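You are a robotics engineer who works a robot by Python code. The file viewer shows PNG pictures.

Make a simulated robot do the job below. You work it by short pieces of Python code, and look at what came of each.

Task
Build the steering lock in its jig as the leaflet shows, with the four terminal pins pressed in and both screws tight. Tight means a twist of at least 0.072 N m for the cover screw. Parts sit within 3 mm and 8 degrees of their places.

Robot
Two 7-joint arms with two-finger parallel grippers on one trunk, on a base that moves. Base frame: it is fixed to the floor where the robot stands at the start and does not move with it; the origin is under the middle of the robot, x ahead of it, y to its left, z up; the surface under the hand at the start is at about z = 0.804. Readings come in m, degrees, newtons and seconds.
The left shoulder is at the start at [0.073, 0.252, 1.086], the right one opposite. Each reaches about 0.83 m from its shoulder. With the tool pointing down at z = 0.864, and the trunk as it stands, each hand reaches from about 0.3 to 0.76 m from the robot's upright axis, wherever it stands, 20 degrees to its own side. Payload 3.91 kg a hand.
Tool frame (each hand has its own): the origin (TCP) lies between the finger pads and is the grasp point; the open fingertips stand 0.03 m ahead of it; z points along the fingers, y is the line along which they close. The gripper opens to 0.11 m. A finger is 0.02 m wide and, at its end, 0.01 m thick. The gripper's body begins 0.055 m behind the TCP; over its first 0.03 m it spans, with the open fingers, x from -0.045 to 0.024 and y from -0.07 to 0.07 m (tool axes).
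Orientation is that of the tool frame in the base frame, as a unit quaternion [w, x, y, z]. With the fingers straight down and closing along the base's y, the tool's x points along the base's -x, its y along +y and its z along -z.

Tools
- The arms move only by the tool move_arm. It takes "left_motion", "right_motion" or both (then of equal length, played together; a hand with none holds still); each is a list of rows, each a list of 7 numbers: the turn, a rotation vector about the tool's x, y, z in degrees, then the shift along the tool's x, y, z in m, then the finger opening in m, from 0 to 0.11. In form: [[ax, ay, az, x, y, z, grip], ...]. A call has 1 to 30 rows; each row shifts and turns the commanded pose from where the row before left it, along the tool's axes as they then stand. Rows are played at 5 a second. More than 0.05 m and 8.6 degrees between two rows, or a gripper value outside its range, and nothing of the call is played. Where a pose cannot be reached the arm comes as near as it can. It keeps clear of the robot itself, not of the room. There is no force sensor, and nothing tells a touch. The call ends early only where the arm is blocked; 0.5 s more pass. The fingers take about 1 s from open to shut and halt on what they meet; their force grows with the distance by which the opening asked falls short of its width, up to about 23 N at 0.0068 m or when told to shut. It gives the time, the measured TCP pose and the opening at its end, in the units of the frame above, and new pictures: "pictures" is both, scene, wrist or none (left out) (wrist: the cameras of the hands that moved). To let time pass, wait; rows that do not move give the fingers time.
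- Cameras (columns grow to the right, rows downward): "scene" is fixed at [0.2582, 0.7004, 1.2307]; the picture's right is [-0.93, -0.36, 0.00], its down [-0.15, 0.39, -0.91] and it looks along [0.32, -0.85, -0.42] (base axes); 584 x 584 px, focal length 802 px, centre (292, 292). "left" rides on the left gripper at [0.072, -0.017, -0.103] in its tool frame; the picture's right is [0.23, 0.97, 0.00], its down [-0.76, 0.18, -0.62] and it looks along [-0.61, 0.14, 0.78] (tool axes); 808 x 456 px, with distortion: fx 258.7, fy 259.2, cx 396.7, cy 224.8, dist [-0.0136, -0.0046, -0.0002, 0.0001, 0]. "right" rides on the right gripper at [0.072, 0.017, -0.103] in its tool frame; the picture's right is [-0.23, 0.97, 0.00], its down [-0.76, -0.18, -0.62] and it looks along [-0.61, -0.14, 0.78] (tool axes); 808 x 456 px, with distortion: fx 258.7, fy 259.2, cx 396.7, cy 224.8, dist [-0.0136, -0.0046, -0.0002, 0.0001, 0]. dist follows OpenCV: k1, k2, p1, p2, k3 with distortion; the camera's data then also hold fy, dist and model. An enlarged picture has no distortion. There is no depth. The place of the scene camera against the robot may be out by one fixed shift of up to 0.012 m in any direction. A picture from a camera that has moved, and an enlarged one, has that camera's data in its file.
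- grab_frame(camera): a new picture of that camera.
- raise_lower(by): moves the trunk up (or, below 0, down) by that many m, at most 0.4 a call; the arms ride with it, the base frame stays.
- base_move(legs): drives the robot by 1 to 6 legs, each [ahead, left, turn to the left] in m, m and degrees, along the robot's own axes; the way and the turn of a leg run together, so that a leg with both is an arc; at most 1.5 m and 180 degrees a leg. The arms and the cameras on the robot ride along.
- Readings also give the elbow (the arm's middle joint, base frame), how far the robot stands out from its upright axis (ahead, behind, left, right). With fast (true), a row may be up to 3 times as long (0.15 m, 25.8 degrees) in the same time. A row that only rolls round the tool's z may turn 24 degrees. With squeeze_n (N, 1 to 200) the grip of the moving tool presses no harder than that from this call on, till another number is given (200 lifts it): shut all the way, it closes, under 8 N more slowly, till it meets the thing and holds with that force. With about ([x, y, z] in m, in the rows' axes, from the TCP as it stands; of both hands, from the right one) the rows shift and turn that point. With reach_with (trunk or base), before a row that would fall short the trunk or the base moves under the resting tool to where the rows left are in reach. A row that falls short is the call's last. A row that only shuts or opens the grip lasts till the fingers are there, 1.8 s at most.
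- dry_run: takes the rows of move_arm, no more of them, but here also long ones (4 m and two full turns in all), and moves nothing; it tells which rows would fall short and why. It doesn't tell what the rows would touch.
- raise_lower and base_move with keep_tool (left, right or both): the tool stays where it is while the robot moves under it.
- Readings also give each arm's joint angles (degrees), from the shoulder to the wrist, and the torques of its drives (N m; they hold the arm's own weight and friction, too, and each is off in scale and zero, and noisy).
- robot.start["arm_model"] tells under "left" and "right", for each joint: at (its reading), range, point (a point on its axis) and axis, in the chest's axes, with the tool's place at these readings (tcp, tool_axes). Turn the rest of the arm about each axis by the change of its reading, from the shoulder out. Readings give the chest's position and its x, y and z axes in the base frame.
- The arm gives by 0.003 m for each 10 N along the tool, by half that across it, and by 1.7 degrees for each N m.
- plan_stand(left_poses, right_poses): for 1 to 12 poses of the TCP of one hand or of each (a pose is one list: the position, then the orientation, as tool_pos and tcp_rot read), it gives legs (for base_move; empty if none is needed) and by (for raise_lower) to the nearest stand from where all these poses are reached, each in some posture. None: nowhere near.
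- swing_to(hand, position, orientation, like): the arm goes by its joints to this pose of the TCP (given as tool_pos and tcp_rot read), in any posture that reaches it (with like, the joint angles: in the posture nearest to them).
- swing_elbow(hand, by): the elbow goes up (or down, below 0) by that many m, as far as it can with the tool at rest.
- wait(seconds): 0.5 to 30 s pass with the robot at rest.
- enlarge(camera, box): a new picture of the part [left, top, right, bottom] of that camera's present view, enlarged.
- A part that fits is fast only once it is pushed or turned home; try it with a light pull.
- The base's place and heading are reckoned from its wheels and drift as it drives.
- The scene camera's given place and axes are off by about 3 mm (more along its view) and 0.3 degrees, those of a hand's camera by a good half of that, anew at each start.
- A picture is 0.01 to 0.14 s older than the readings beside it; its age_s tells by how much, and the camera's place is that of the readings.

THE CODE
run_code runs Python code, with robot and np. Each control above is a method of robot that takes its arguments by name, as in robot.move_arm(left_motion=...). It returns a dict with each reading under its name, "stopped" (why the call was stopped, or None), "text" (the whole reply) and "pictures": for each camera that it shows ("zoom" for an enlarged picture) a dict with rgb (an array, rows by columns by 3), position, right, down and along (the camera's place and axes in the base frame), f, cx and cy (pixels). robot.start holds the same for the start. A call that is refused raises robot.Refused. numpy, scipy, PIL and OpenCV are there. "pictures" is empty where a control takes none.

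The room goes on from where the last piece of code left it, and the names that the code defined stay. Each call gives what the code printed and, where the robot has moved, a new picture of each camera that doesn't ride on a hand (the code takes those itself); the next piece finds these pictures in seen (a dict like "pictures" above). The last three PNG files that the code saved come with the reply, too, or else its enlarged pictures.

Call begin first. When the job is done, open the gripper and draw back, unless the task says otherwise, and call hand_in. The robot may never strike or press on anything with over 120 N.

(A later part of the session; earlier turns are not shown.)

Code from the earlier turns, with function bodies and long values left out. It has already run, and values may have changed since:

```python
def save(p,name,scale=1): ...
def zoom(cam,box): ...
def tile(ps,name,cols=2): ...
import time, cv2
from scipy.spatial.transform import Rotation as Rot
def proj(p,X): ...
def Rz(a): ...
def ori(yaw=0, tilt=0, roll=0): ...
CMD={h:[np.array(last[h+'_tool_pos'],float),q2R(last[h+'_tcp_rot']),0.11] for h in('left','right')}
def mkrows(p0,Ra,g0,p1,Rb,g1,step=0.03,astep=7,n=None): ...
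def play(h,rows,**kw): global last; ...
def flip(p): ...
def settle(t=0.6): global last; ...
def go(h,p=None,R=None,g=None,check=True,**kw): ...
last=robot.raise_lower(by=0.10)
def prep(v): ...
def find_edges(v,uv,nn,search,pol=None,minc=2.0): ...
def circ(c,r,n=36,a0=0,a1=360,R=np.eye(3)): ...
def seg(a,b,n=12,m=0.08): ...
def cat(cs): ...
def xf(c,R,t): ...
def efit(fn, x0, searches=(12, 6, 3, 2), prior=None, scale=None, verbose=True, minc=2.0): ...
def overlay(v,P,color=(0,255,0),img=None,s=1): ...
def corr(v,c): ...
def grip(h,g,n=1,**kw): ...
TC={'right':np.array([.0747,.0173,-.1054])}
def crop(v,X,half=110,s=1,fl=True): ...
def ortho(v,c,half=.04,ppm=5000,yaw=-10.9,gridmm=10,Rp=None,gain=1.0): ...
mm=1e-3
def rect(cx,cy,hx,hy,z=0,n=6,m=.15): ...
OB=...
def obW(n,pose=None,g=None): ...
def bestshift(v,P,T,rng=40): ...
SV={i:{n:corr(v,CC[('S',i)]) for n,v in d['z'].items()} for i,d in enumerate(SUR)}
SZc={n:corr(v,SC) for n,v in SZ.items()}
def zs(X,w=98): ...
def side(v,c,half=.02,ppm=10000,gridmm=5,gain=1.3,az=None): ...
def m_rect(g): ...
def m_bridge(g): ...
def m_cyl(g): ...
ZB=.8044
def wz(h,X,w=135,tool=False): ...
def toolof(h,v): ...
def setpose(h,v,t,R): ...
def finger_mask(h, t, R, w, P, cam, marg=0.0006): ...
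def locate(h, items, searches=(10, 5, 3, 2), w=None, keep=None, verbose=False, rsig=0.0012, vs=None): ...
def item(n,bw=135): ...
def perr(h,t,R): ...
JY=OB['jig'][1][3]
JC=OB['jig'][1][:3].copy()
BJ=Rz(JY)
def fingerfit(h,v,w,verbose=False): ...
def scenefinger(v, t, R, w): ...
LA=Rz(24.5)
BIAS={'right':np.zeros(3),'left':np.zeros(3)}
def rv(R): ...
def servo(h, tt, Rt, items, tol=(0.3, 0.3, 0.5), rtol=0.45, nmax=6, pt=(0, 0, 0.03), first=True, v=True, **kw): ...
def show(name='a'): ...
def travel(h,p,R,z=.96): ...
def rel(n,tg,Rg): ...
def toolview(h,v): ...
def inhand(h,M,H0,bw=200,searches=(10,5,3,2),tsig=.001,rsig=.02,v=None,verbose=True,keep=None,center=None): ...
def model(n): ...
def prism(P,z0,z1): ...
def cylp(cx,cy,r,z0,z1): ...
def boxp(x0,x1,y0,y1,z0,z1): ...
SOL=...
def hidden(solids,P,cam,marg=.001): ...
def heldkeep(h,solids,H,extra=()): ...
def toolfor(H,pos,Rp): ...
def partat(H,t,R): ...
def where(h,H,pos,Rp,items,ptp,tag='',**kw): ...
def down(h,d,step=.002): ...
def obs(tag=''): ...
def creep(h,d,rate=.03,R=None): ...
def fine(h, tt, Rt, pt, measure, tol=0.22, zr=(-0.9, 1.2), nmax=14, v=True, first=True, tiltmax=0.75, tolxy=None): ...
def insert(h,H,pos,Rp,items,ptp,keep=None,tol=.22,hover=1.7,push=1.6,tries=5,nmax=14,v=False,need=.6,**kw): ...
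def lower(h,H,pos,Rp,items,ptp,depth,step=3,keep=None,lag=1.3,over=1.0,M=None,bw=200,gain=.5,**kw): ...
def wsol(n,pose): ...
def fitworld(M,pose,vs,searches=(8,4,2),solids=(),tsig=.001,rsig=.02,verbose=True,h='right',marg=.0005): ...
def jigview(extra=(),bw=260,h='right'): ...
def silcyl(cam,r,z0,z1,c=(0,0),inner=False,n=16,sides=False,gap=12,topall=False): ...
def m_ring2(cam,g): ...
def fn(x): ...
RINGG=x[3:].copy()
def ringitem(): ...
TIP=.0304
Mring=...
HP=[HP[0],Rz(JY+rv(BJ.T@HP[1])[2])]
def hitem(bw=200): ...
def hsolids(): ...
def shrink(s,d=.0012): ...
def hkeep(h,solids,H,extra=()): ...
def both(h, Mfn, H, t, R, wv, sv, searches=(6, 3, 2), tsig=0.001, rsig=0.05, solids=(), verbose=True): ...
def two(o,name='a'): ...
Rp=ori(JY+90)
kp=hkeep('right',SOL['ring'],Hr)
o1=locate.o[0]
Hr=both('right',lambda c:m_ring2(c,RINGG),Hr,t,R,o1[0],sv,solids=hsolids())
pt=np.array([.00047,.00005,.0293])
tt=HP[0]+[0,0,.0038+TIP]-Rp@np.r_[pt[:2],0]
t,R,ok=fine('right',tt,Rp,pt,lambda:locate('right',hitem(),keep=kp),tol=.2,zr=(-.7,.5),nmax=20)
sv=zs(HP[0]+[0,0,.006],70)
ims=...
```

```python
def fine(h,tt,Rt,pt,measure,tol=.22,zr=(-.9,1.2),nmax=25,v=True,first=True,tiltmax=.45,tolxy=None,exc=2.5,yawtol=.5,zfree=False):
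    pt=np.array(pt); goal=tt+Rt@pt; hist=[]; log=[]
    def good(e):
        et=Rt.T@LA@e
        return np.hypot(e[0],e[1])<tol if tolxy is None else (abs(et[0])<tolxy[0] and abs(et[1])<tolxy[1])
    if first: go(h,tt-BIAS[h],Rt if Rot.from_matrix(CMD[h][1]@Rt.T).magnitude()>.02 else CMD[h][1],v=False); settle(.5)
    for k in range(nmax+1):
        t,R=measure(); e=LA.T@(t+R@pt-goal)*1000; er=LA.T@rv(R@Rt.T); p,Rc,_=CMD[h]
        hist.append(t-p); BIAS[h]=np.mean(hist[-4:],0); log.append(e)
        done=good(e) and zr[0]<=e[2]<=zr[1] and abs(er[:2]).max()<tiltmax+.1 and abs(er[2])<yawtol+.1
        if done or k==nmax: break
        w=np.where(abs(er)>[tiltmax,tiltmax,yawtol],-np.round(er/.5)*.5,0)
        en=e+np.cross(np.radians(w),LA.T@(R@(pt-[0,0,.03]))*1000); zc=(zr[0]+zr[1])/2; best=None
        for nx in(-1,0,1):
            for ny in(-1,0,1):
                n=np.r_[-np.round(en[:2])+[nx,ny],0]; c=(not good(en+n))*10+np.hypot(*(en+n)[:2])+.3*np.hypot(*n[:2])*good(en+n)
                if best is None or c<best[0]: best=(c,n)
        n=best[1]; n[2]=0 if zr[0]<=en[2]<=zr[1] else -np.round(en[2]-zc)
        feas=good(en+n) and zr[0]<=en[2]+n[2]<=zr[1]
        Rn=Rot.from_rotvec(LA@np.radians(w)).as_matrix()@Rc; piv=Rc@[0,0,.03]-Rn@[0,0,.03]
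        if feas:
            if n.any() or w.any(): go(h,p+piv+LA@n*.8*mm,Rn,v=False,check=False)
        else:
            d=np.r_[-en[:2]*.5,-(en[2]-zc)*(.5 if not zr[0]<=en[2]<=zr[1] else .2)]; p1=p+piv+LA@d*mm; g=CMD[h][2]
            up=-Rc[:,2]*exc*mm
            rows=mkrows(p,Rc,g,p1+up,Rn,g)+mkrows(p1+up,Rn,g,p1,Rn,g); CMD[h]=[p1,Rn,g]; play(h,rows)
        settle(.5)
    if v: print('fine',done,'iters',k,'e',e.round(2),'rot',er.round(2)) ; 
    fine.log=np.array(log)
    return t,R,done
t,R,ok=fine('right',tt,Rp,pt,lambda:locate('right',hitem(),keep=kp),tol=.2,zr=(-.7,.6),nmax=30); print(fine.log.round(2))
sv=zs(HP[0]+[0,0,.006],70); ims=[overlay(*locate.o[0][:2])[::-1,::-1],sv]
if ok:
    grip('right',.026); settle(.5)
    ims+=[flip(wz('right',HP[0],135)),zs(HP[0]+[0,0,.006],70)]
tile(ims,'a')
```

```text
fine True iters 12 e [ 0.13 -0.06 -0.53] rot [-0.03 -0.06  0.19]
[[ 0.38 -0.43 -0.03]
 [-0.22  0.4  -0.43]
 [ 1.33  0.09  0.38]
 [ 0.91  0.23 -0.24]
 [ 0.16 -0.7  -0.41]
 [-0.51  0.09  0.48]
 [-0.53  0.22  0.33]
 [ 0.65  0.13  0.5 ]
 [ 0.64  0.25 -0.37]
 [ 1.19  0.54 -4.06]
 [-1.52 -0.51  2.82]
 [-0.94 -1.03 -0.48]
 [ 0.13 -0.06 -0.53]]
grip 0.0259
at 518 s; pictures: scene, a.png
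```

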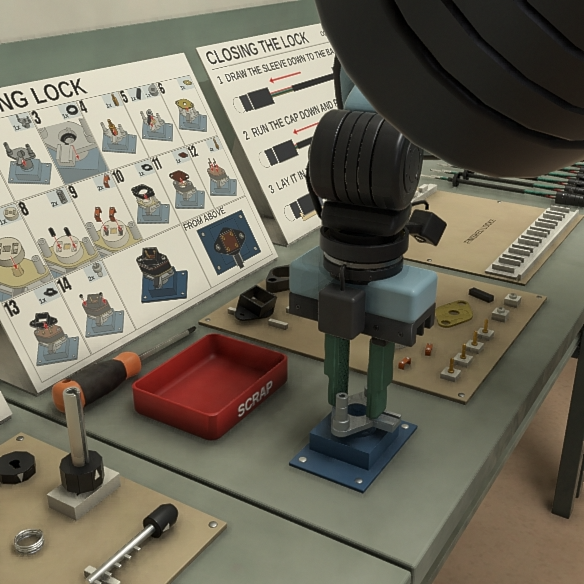

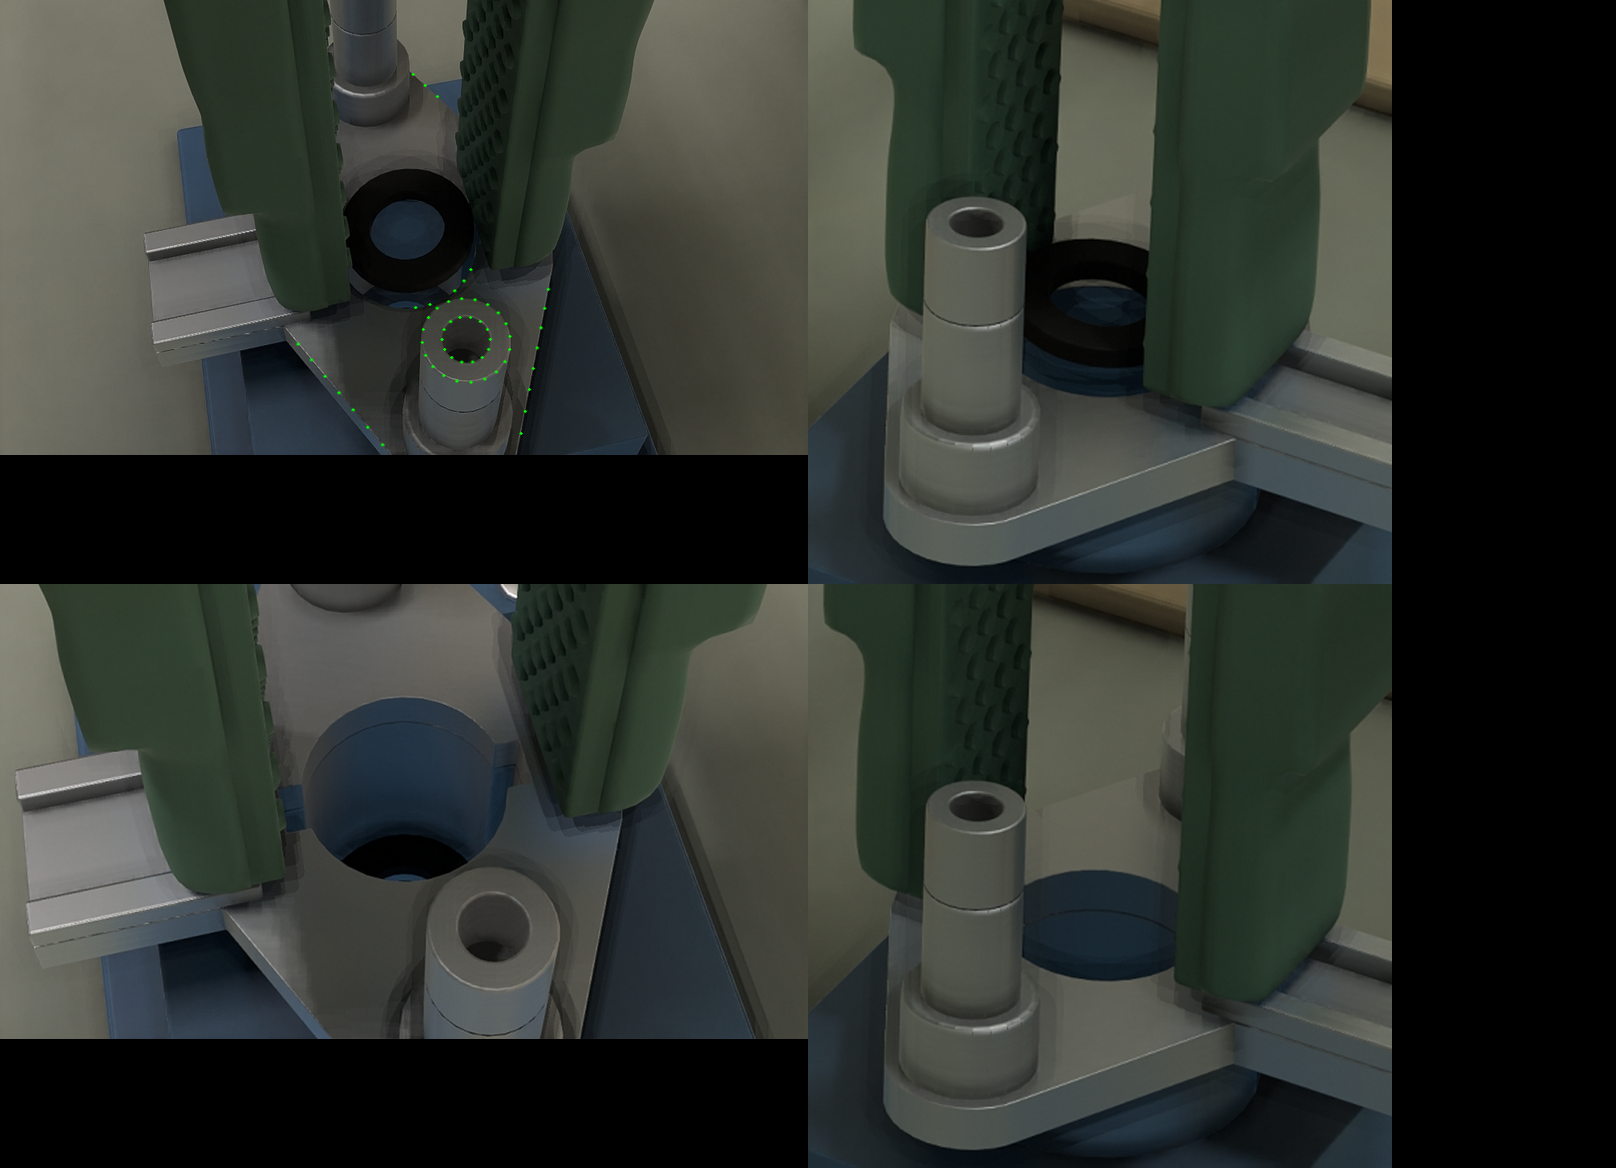

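```python
def quality(o):
    n=0;good=0
    for v,P,T in o:
        if not len(P): continue
        uv=np.atleast_2d(proj(v,P)); tt=np.atleast_2d(proj(v,P+T*1e-4))-uv; tt/=np.linalg.norm(tt,axis=1)[:,None]+1e-12
        nn=np.stack([tt[:,1],-tt[:,0]],1); e,ok,w=find_edges(v,uv,nn,2); H_,W_=v['rgb'].shape[:2]
        ins=(uv[:,0]>3)&(uv[:,0]<W_-3)&(uv[:,1]>3)&(uv[:,1]<H_-3)
        n+=ins.sum(); good+=(ok&(abs(((e-uv)*nn).sum(1))<.8)).sum()
    return good/max(n,1)
def locate(h,items,searches=(10,5,3,2),keep=None,verbose=False,rsig=.0012,vs=None,qmin=.72):
    if vs is None: vs=[wz(h,c,bw) for c,bw,_ in items]
    t,R=toolof(h,vs[0]); w=last[h+'_grip_width']; ms=[]
    for v,(c,bw,(P,T)) in zip(vs,items):
        k=~finger_mask(h,t,R,w,P,v['position'],.0012)
        if keep is not None: k&=keep(P,v['position'])
        ms.append((P[k],T[k]))
    c0=np.mean([it[0] for it in items],0)
    def pose(x):
        D=Rot.from_rotvec(x[3:]).as_matrix(); return c0+D@(t-c0)+x[:3],D@R
    def fn(x): return [(setpose(h,v,*pose(x)),P,T) for v,(P,T) in zip(vs,ms) if len(P)]
    v0,P0,T0=fn(np.zeros(6))[0]; sh=bestshift(v0,P0,T0,16); dist=(c0-v0['position'])@v0['along']
    starts=[np.r_[-(sh[0]*v0['right']+sh[1]*v0['down'])*dist/v0['f'],0,0,0],np.zeros(6),np.r_[np.clip(CMD[h][0]+BIAS[h]-t,-.002,.002),0,0,0]]
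    best=None
    for i,x0 in enumerate(starts):
        x=efit(fn,x0,searches[1:] if i==0 else searches,prior=lambda x:np.r_[x[:3]/.001,x[3:]/rsig]*.5,verbose=False,scale=.001); q=quality(fn(x))-.1*max(0,np.linalg.norm(x[:3])*1000-2)
        if best is None or q>best[0]: best=(q,x,efit.sd)
        if q>qmin+.08: break
    q,x,locate.sd=best; locate.o=fn(x); locate.q=q
    if verbose or q<qmin-.15: print('  locate q %.2f n %d shift'%(q,sum(len(m[0]) for m in ms)),(x[:3]*1000).round(1),'sd',(locate.sd[:3]*1000).round(2))
    return pose(x)
go('right',CMD['right'][0]+[0,0,.045],v=False); grip('right',.11)
VJ=[]
for p,o in (([0,0,.075],(JY+90,0)),([0,0,.075],(JY+40,0)),([0,0,.075],(JY-50,0)),([.062,-.012,.08],(JY,0))):
    go('right',HP[0]+BJ@p,ori(*o),v=False); settle(.5); VJ.append(jigview(bw=300 if p[0] else 260))
HP=fitworld(model('housing'),HP,VJ)
v=setpose('right',wz('right',HP[0]-[0,0,.02],135),*jigview.pose)
rp=fitworld(cat([circ((0,0,0),RINGG[1],24),circ((0,0,0),RINGG[0],24)]),[HP[0]-[0,0,.030],BJ],[v],tsig=.002)
tile([overlay(*fitworld.o[0][:2])[::-1,::-1],np.clip(flip(v)*1.8,0,255).astype(np.uint8)],'a')
```

```text
grip 0.1099
fit n 592 med 0.22 inl 0.92
pose rel jig [-0.34  0.27 16.83] rot [-0.03 -0.04  0.22] sd [0.01 0.01 0.02 0.03 0.02 0.02]
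fit n 39 med 0.18 inl 0.9
pose rel jig [ -0.38   0.14 -13.93] rot [ 0.03  0.18 -0.  ] sd [0.02 0.02 0.3  0.68 0.7  0.69]
at 529 s; pictures: scene, a.png
```

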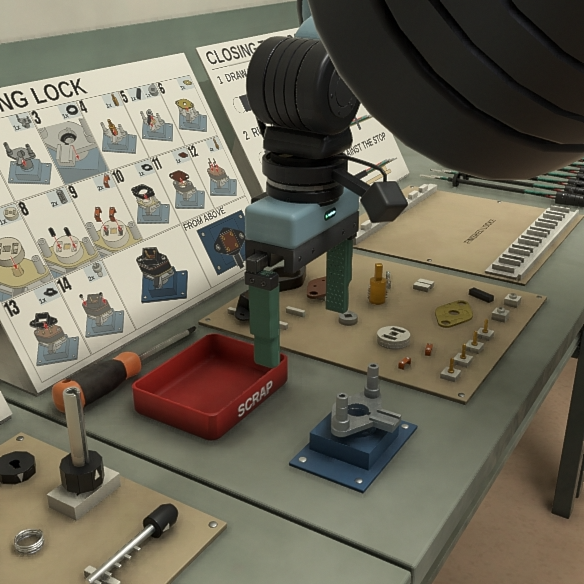

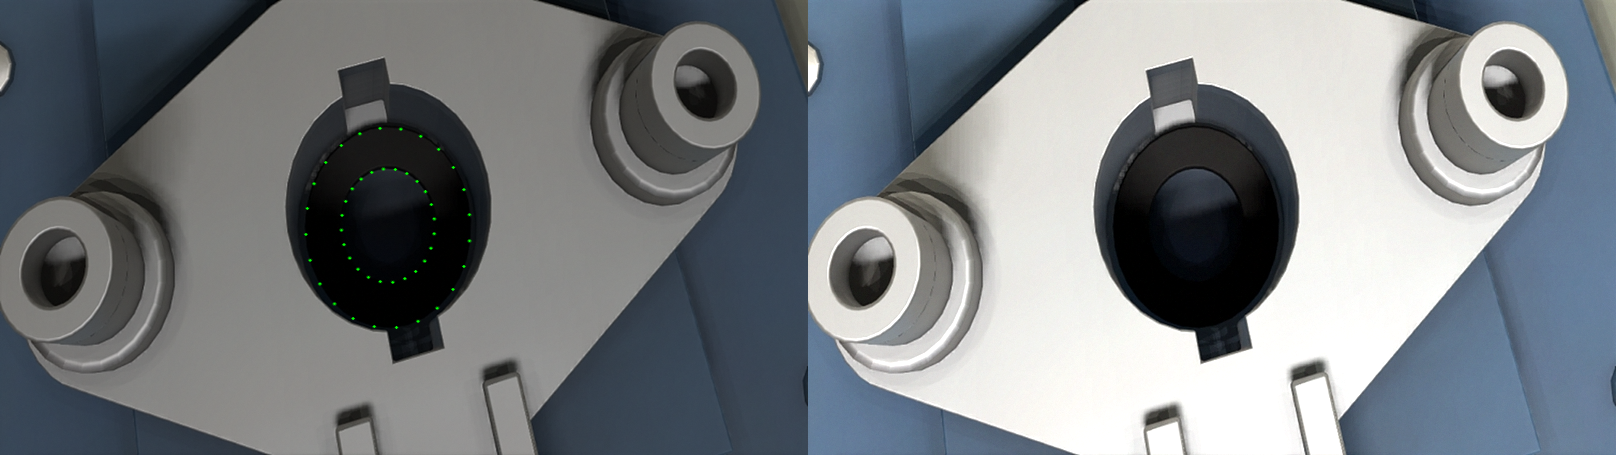

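```python
sv=zs(JC+[0,0,.02],110); prep(sv)
Pj,Tj=obW('jig'); k=~hidden(wsol('housing',HP),Pj,sv['position'],.001); Ph,Th=xf(model('housing'),HP[1],HP[0]); k2=(Ph[:,2]>HP[0][2]+.02)|~hidden(hsolids(),Ph,sv['position'],.0005)
dS=efit(lambda c:[(corr(sv,np.r_[c,0,0,0]),Pj[k],Tj[k]),(corr(sv,np.r_[c,0,0,0]),Ph[k2],Th[k2])],np.zeros(3),(4,2),prior=lambda c:c/.002*.3,scale=.001); print(dS*1000)
def zj(X,w=70): v=corr(zs(X,w),np.r_[dS,0,0,0]); prep(v); return v
HP=[HP[0],Rz(JY+rv(BJ.T@HP[1])[2])]
cp=OB['cyl'][1]
def m_cyl2(cam,ztop=0):
    return cat(rect(0,0,.0037,.0037,z=-.0001,n=5,m=.22)+silcyl(cam,.0099,-.0497,-.0203,sides=True,topall=True,n=12))
def selfhid(M,solids,cam,m=-.0004):
    k=~hidden(solids,M[0],cam,m); return M[0][k],M[1][k]
SOL['cyl']=[boxp(-.004,.004,-.004,.004,-.02,0),cylp(0,0,.01,-.0497,-.02),boxp(-.0122,.0122,-.002,.002,-.046,-.026)]
def Mcyl(cam): return selfhid(m_cyl2(cam),[SOL['cyl'][0],SOL['cyl'][2]],cam,-.0005)
def dynitem(Mfn,pos,Rq,bw=135,c=None,h='right'):
    p,R,_=CMD[h]; cam=p+R@TC[h]; return [(pos if c is None else c,bw,xf(Mfn(Rq.T@(cam-pos)),Rq,pos))]
CP=[cp[:3].copy(),Rz(cp[3])]
CP=fitworld(Mcyl(CP[1].T@(SV[8]['cyl']['position']-CP[0])),CP,[dict(SV[8]['cyl'],w=.11)],rsig=.005,tsig=.0002)
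Rp=ori(cp[3]); tt=cp[:3]+[0,0,TIP-.012]
travel('right',tt+[0,0,.025],Rp,z=.94); grip('right',.024)
mc=lambda:locate('right',dynitem(Mcyl,cp[:3],Rz(cp[3]),c=cp[:3]-[0,0,.02]),verbose=True)
t,R,ok=fine('right',tt+[0,0,.02],Rp,(0,0,.03),mc,tol=.8,zr=(-2,2)); o1=locate.o[0]
t,R,ok=fine('right',tt,Rp,(0,0,.03),mc,tolxy=(.7,.3),zr=(-1,1))
two([o1,locate.o[0]])
```

```text
fit n 173 med 0.34 inl 0.83
[0.0486 0.227  0.6939]
fit n 145 med 0.15 inl 0.73
pose rel jig [ 110.53 -271.58   35.34] rot [ 0.6  -1.32 41.29] sd [0.09 0.07 0.2  0.06 0.06 0.18]
grip 0.0289
  locate q 0.81 n 139 shift [ 0.6  0.2 -0.3] sd [0.04 0.01 0.1 ]
fine True iters 0 e [ 0.24  0.09 -0.24] rot [-0.27  0.   -0.04]
  locate q 0.80 n 111 shift [0.4 0.3 0.2] sd [0.08 0.03 0.16]
  locate q 0.84 n 139 shift [ 0.7  0.6 -1.1] sd [0.04 0.01 0.09]
fine True iters 1 e [ 0.43  0.09 -0.29] rot [0.29 0.04 0.  ]
at 542 s; pictures: scene, a.png
```

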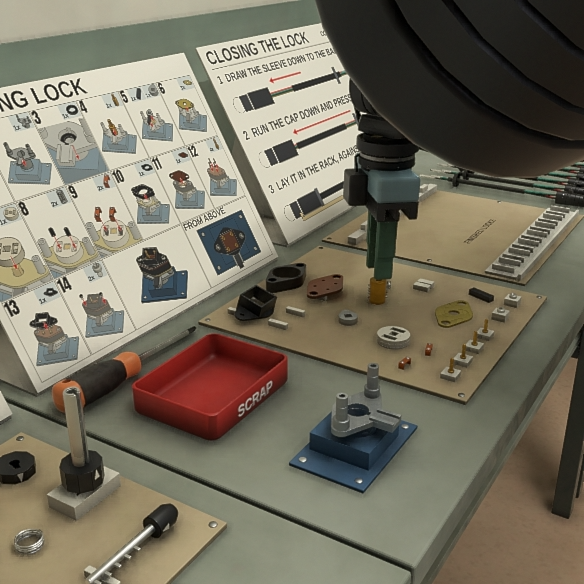

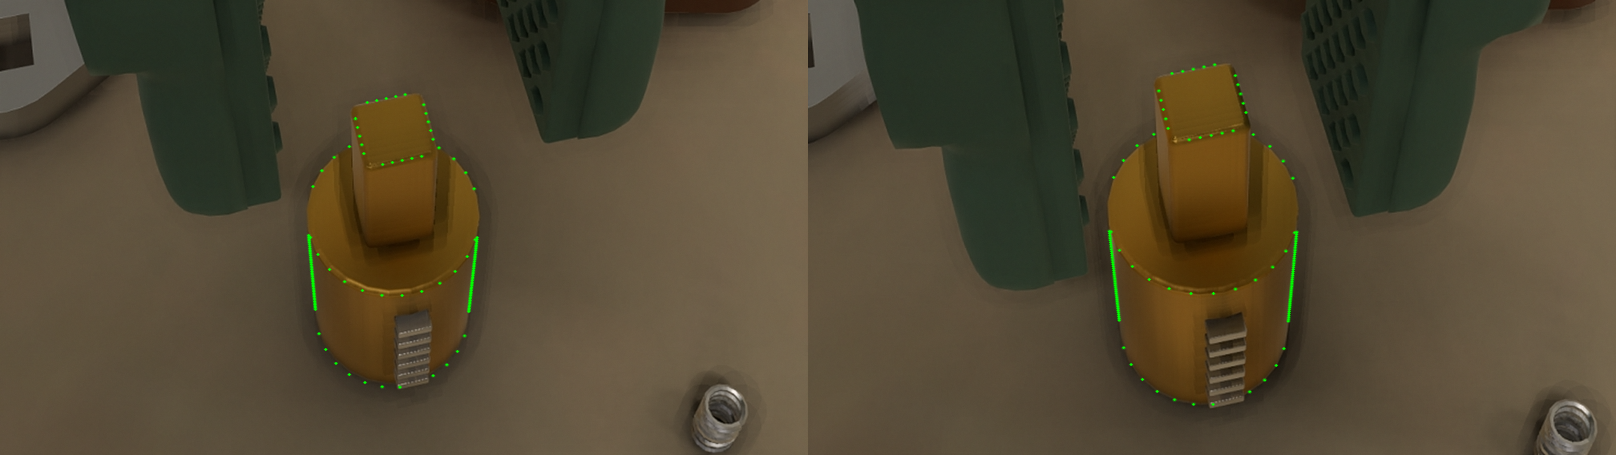

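```python
H=rel('cyl',t,R); H=(H[0]*[1,0,1],H[1])
grip('right',.0,squeeze_n=6); settle(1); grip('right',.0,squeeze_n=20); settle(.5)
go('right',CMD['right'][0]+[0,0,.03],step=.006,v=False)
tt,Rt=toolfor(H,HP[0]+[0,0,.0497+.015],HP[1])
travel('right',tt+[0,0,.01],Rt,z=.97)
kp=hkeep('right',SOL['cyl'],H); ptb=H[0]+H[1]@[0,0,-.0497]
def hitem(bw=260): return [(HP[0]+[0,0,.015],bw,xf(model('housing'),HP[1],HP[0]))]
t,R,ok=fine('right',tt,Rt,ptb,lambda:locate('right',hitem(),keep=kp,verbose=True),tol=1,zr=(-2,2)); o1=locate.o[0]
wv=wz('right',H[0]+[0,0,.025],135,tool=True); sv=zj(HP[0]+[0,0,.025],90)
H=both('right',Mcyl,H,t,R,wv,sv,solids=hsolids(),rsig=.01)
two([o1]+both.o)
```

```text
grip 0.0072
grip 0.0072
  locate q 1.00 n 108 shift [ 0.1  0.1 -0.5] sd [0.03 0.01 0.07]
fine True iters 0 e [ 0.28 -0.18  1.46] rot [ 0.08 -0.21  0.29]
fit n 159 med 0.48 inl 0.7
in hand [-0.26  0.05 19.07] shift [-0.7   0.05  0.96] turn [ 0.05  0.35 -0.04] axis [-0.006  0.006 -1.   ] sd [0.07 0.11 0.07 0.19 0.1  0.83]
at 552 s; pictures: scene, a.png
```

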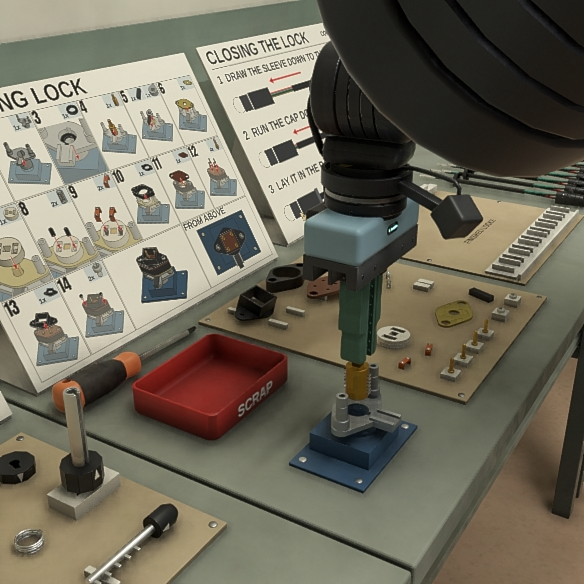

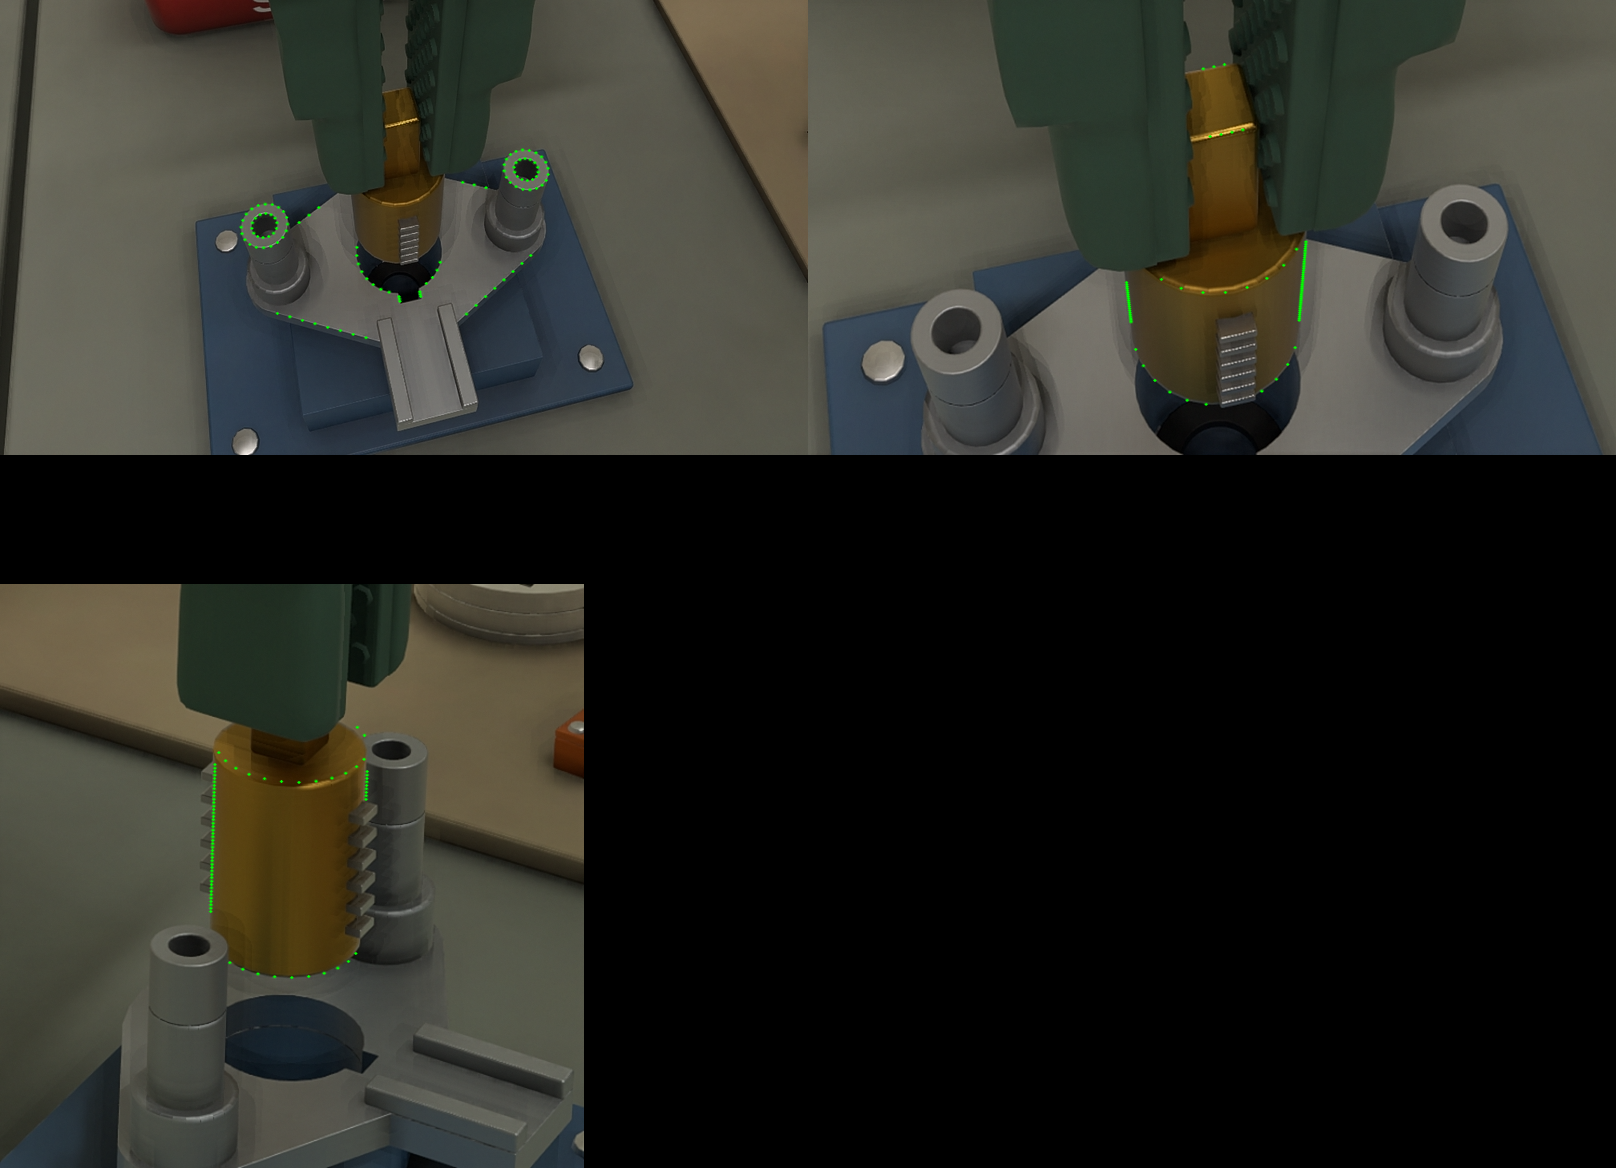

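```python
kp=hkeep('right',SOL['cyl'],H); pos=HP[0]+[0,0,.0497]; ptp=np.array([0,0,-.0497])
ok=insert('right',H,pos,HP[1],hitem(),ptp,kp,tol=.25,nmax=25,v=True,tries=4); print(ok)
if ok:
    e,H,ok=lower('right',H,pos,HP[1],hitem(),ptp,30,step=3,keep=kp); print(ok)
two([locate.o[0],(zj(HP[0]+[0,0,.015]),np.zeros((1,3)),0)])
```

```text
fine True iters 9 e [ 0.2  -0.14  0.37] rot [0.16 0.11 0.29]
hover [0.25 0.   2.06] True
push part err [ 0.46 -0.53 -2.29] rot [0.1  0.25 0.42] act-cmd [-1.18 -1.27 -0.37]
True
start part err [ 0.46 -0.53 -2.29] rot [0.1  0.25 0.42] act-cmd [-1.18 -1.27 -0.37]
down 3.0 part err [ 0.4  -0.48 -5.5 ] rot [0.07 0.23 0.39] act-cmd [-1.05 -1.47 -0.58]
down 3.0 part err [ 0.41 -0.38 -8.98] rot [0.07 0.21 0.39] act-cmd [-0.9  -1.64 -1.06]
down 3.0 part err [ -0.2   -0.59 -11.52] rot [0.07 0.18 0.41] act-cmd [-1.41 -1.95 -0.6 ]
down 3.0 part err [ -0.23  -0.53 -13.47] rot [0.06 0.13 0.41] act-cmd [-1.64 -2.14  0.45]
down 3.0 part err [ -0.27   0.04 -16.87] rot [0.03 0.13 0.32] act-cmd [-1.73 -1.77  0.05]
down 3.0 part err [  0.17   0.29 -19.43] rot [-0.12  0.22  0.38] act-cmd [-1.24 -1.42  0.49]
down 3.0 part err [  0.22   0.23 -23.53] rot [-0.04  0.24  0.77] act-cmd [-1.1  -1.45 -0.6 ]
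down 3.0 part err [ -0.13   0.28 -25.8 ] rot [-0.17  0.21  0.74] act-cmd [-1.3  -1.08  0.12]
down 3.0 part err [ -0.16   0.19 -29.04] rot [0.09 0.29 0.79] act-cmd [-1.34 -1.34 -0.11]
down 2.0 part err [ -0.16   0.18 -29.06] rot [0.01 0.22 0.76] act-cmd [-1.41 -1.23  1.83]
False
at 575 s; pictures: scene, a.png
```

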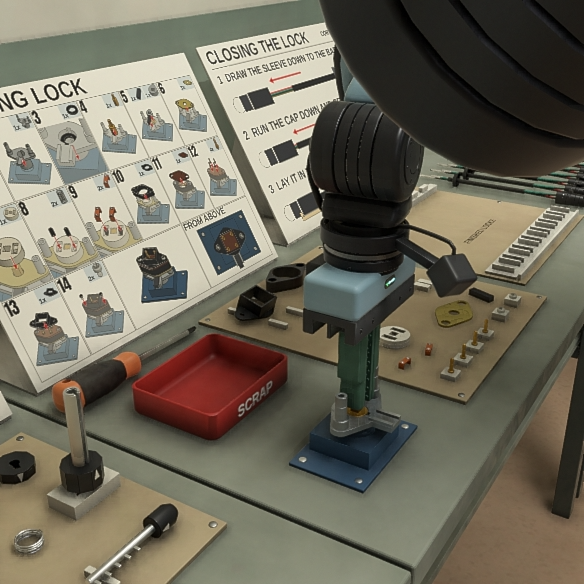

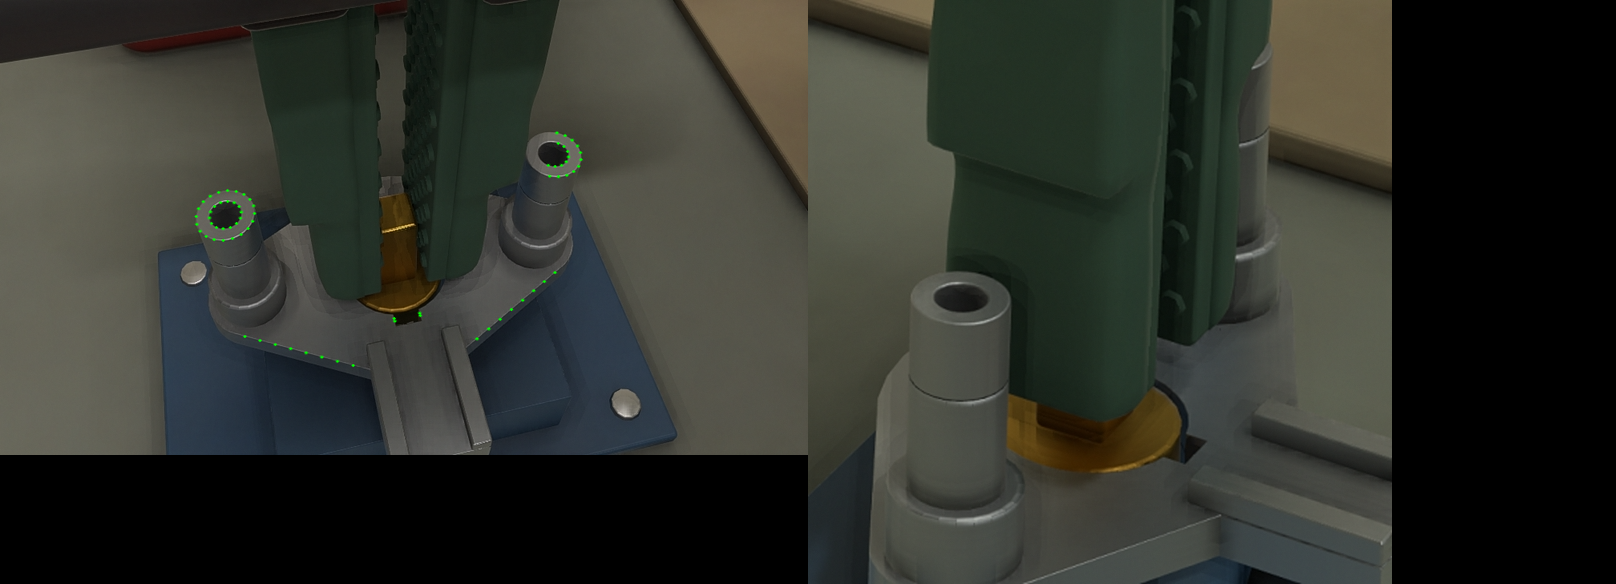

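```python
go('right',CMD['right'][0]+[0,0,.0012],v=False); grip('right',.013,squeeze_n=10); settle(.5)
go('right',CMD['right'][0]+[0,0,.035],step=.01,v=False); grip('right',.08); settle(.5)
v1=jigview(); sv=zj(HP[0]+[0,0,.012],80)
CY=[HP[0]+[0,0,.02],HP[1].copy()]
HP=fitworld(model('housing'),HP,[v1,sv],solids=[wsol('cyl',CY)[0]]); HP=[HP[0],Rz(JY+rv(BJ.T@HP[1])[2])]
v2=setpose('right',wz('right',CY[0]-[0,0,.01]),*jigview.pose)
def m_shaft(cam):
    cs=rect(0,0,.0036,.0036,z=-.0001,n=6,m=.22)+[circ((0,0,-.0203),.0098,30)]
    return selfhid(cat(cs),[SOL['cyl'][0]],cam,-.0005)
CY=fitworld(m_shaft(CY[1].T@(v2['position']-CY[0])),CY,[v2,sv],solids=hsolids(),rsig=.02)
two(fitworld.o)
```

```text
grip 0.013
grip 0.0799
fit n 256 med 0.2 inl 0.95
pose rel jig [ 0.01  0.67 16.91] rot [ 0.18 -0.03 -0.2 ] sd [0.01 0.01 0.01 0.02 0.02 0.02]
fit n 88 med 0.44 inl 0.68
pose rel jig [-0.28  0.74 36.48] rot [-2.44 -1.29  0.88] sd [0.06 0.05 0.06 0.18 0.22 1.16]
at 579 s; pictures: scene, a.png
```

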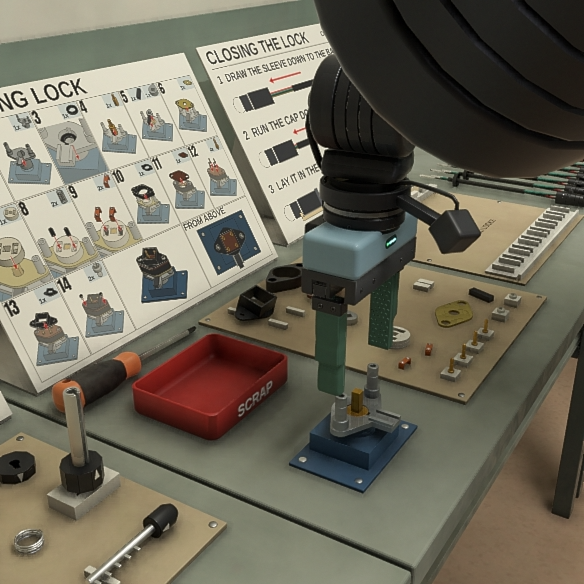

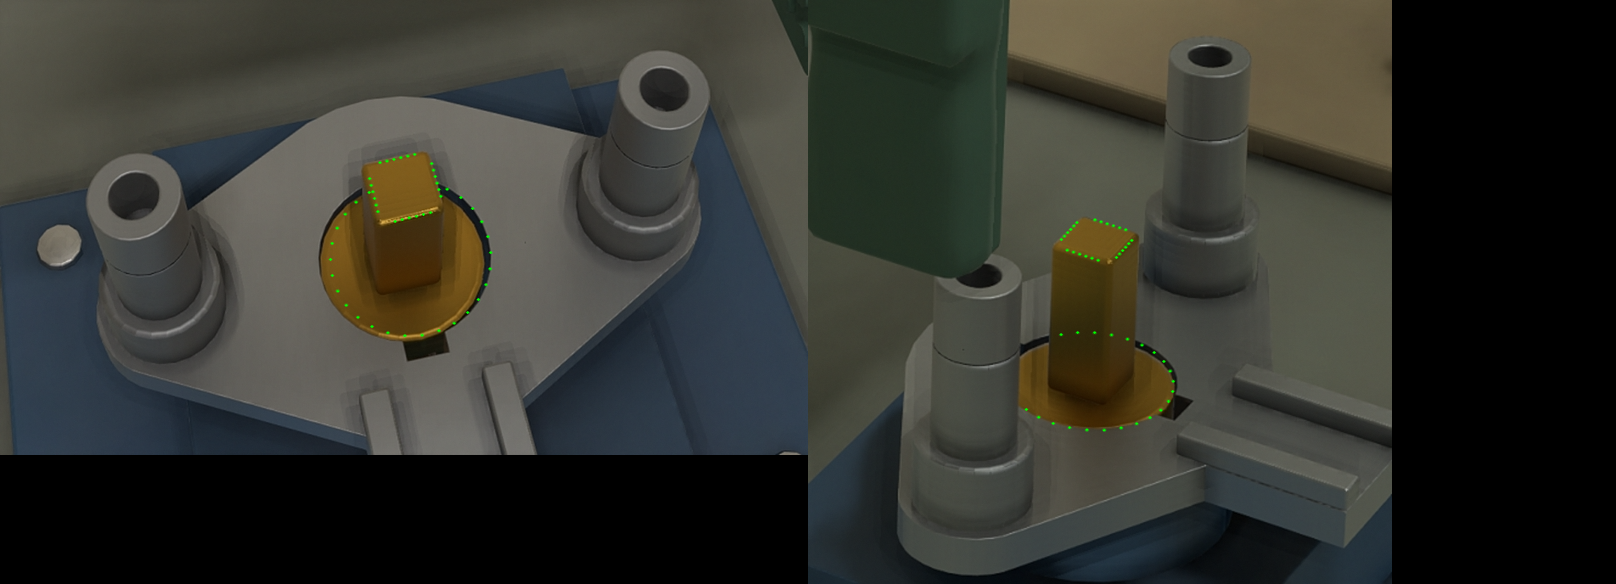

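```python
def rbox(cam,lo,hi,rho,dens=1200,skipbottom=False,m=.1):
    lo=np.array(lo)+rho; hi=np.array(hi)-rho; cs=[]; b=[lo,hi]
    for ax in range(3):
        i,j=[a for a in range(3) if a!=ax]
        for si in(0,1):
            for sj in(0,1):
                if skipbottom and ((i==2 and si==0) or (j==2 and sj==0)): continue
                fi=(cam[i]-b[si][i])*(2*si-1)>rho; fj=(cam[j]-b[sj][j])*(2*sj-1)>rho
                if fi==fj: continue
                a=np.zeros(3); a[i]=b[si][i]; a[j]=b[sj][j]; a[ax]=lo[ax]; c=a.copy(); c[ax]=hi[ax]
                n=np.cross(np.eye(3)[ax],a-cam); n/=np.linalg.norm(n); out=np.zeros(3); out[i]=2*si-1; out[j]=2*sj-1
                if n@out<0: n=-n
                cs.append(seg(a+rho*n,c+rho*n,max(4,int(round(round(hi[ax]-lo[ax],3)*dens))) if dens>50 else dens,m))
    return cs
vs=[SV[i]['cyl'] for i in (3,5,6,7,8,9,10)]+[SZc['cyl']]
def fn(x):
    R=Rz(x[3]); return [(v,*xf(cat(rbox(R.T@(v['position']-x[:3]),[-x[4],-x[4],-.02],[x[4],x[4],0],x[5],8,True)+silcyl(R.T@(v['position']-x[:3]),x[6],-.03,-.025,sides=True)[2:]),R,x[:3])) for v in vs]
x=efit(fn,np.r_[cp,.004,.0007,.01],(4,3,2)); print(x[:4],x[4:]*1000,efit.sd*1000)
SQ,SQR=x[4],x[5]
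def m_shaft(cam): return cat(rbox(cam,[-SQ,-SQ,-.02],[SQ,SQ,0],SQR,9,True))
CY=[HP[0]+BJ@[-.0003,.0004,.020],HP[1].copy()]
def fitworld2(Mfn,pose,vs,searches=(6,3,2),solids=(),tsig=.001,rsig=.02,verbose=True,h='right',marg=.0005):
    t0,R0_=pose; Ms=[]; rsig=np.ones(3)*rsig
    for v in vs:
        prep(v); M=Mfn(R0_.T@(v['position']-t0)); P,T=xf(M,R0_,t0); k=~hidden(list(solids),P,v['position'],marg)
        if v['rgb'].shape[1]==808:
            t,R=toolof(v.get('h',h),v); k&=~finger_mask(h,t,R,v.get('w',last[h+'_grip_width']),P,v['position'])
        Ms.append((M[0][k],M[1][k]))
    f=lambda x:(t0+x[:3],Rot.from_rotvec(x[3:]).as_matrix()@R0_)
    def fn(x):
        t,R=f(x); return [(v,*xf(m,R,t)) for v,m in zip(vs,Ms) if len(m[0])]
    x=efit(fn,np.zeros(6),searches,prior=lambda x:np.r_[x[:3]/tsig,x[3:]/rsig]*.5,verbose=False,scale=.001)
    fitworld.o=fn(x); t,R=f(x)
    if verbose: print('q %.2f'%quality(fitworld.o),'pose rel housing',(HP[1].T@(t-HP[0])*1000).round(2),'rot',rv(HP[1].T@R).round(2),'sd',(efit.sd*np.r_[[1000]*3,[57.3]*3]).round(2))
    return [t,R]
CY=fitworld2(m_shaft,CY,[v2,sv],solids=hsolids(),rsig=[.005,.005,.03])
two(fitworld.o)
```

```text
fit n 366 med 0.27 inl 0.87
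[ 0.477  -0.1618  0.854  30.0479] [3.914  0.589  9.9176] [  0.0065   0.0083   0.0285 178.8039   0.0191   0.0779   0.014 ]
q 0.92 pose rel housing [-0.41  0.32 19.8 ] rot [ 0.14 -0.17  1.15] sd [0.02 0.02 0.02 0.14 0.12 0.25]
at 579 s; pictures: a.png
```

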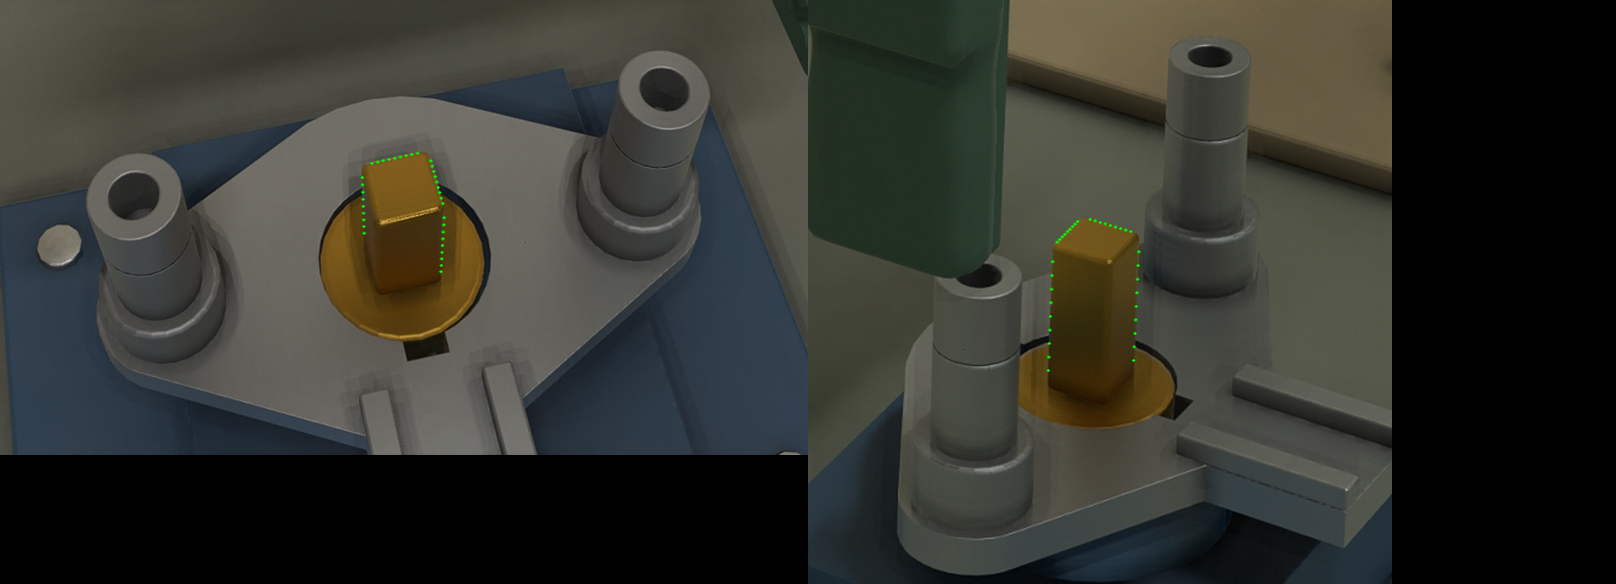

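```python
z=zoom('scene',[175,190,275,290])
src=np.float32([(164,841-584),(384,738-584),(470,924-584),(257,1037-584)])
k=8; dst=np.float32([(480-46*k,400-27*k),(480+46*k,400-27*k),(480+46*k,400+27*k),(480-46*k,400+27*k)])
im=cv2.warpPerspective(z['rgb'],cv2.getPerspectiveTransform(src,dst),(960,860),flags=cv2.INTER_CUBIC)
im=np.clip(im*1.6,0,255).astype(np.uint8); g=im.copy()
for i in range(-12,13):
    cv2.line(g,(480+i*5*k,0),(480+i*5*k,860),(255,0,0) if i==0 else (0,255,255),1); cv2.line(g,(0,400+i*5*k),(960,400+i*5*k),(255,0,0) if i==0 else (0,255,255),1)
save(cv2.addWeighted(g,.3,im,.7,0),'a')
bp=OB['bolt'][1]; vs=[SV[i]['bolt'] for i in (2,3)]+[SZc['bolt']]
def fn(x):
    R=Rz(x[3]); return [(v,*xf(cat(rbox(R.T@(v['position']-x[:3]),[-x[4],-x[5],ZB+.0002-x[2]],[x[4],x[5],0],x[6],8)),R,x[:3])) for v in vs]
x=efit(fn,np.r_[bp[:2],.8124,bp[3],.016,.005,.0007],(5,3,2)); print(x[:4],x[4:]*1000,efit.sd*1000); xb=x.copy()
tile([crop(dict(v,rgb=overlay(v,P)),bp[:3],200) for v,P,T in fn(x)]+[ortho(v2,HP[0]+HP[1]@[-.02,0,.003],.02,10000,JY,5),ortho(v1,HP[0]+HP[1]@[-.025,0,.003],.02,10000,JY,5)],'b',3)
```

```text
fit n 144 med 0.27 inl 0.85
[  0.361   -0.2174   0.8124 -30.6304] [15.8602  4.9494  0.9004] [ 0.0143  0.0193  0.0518 93.6045  0.0286  0.0187  0.0724]
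at 579 s; pictures: a.png, b.png
```

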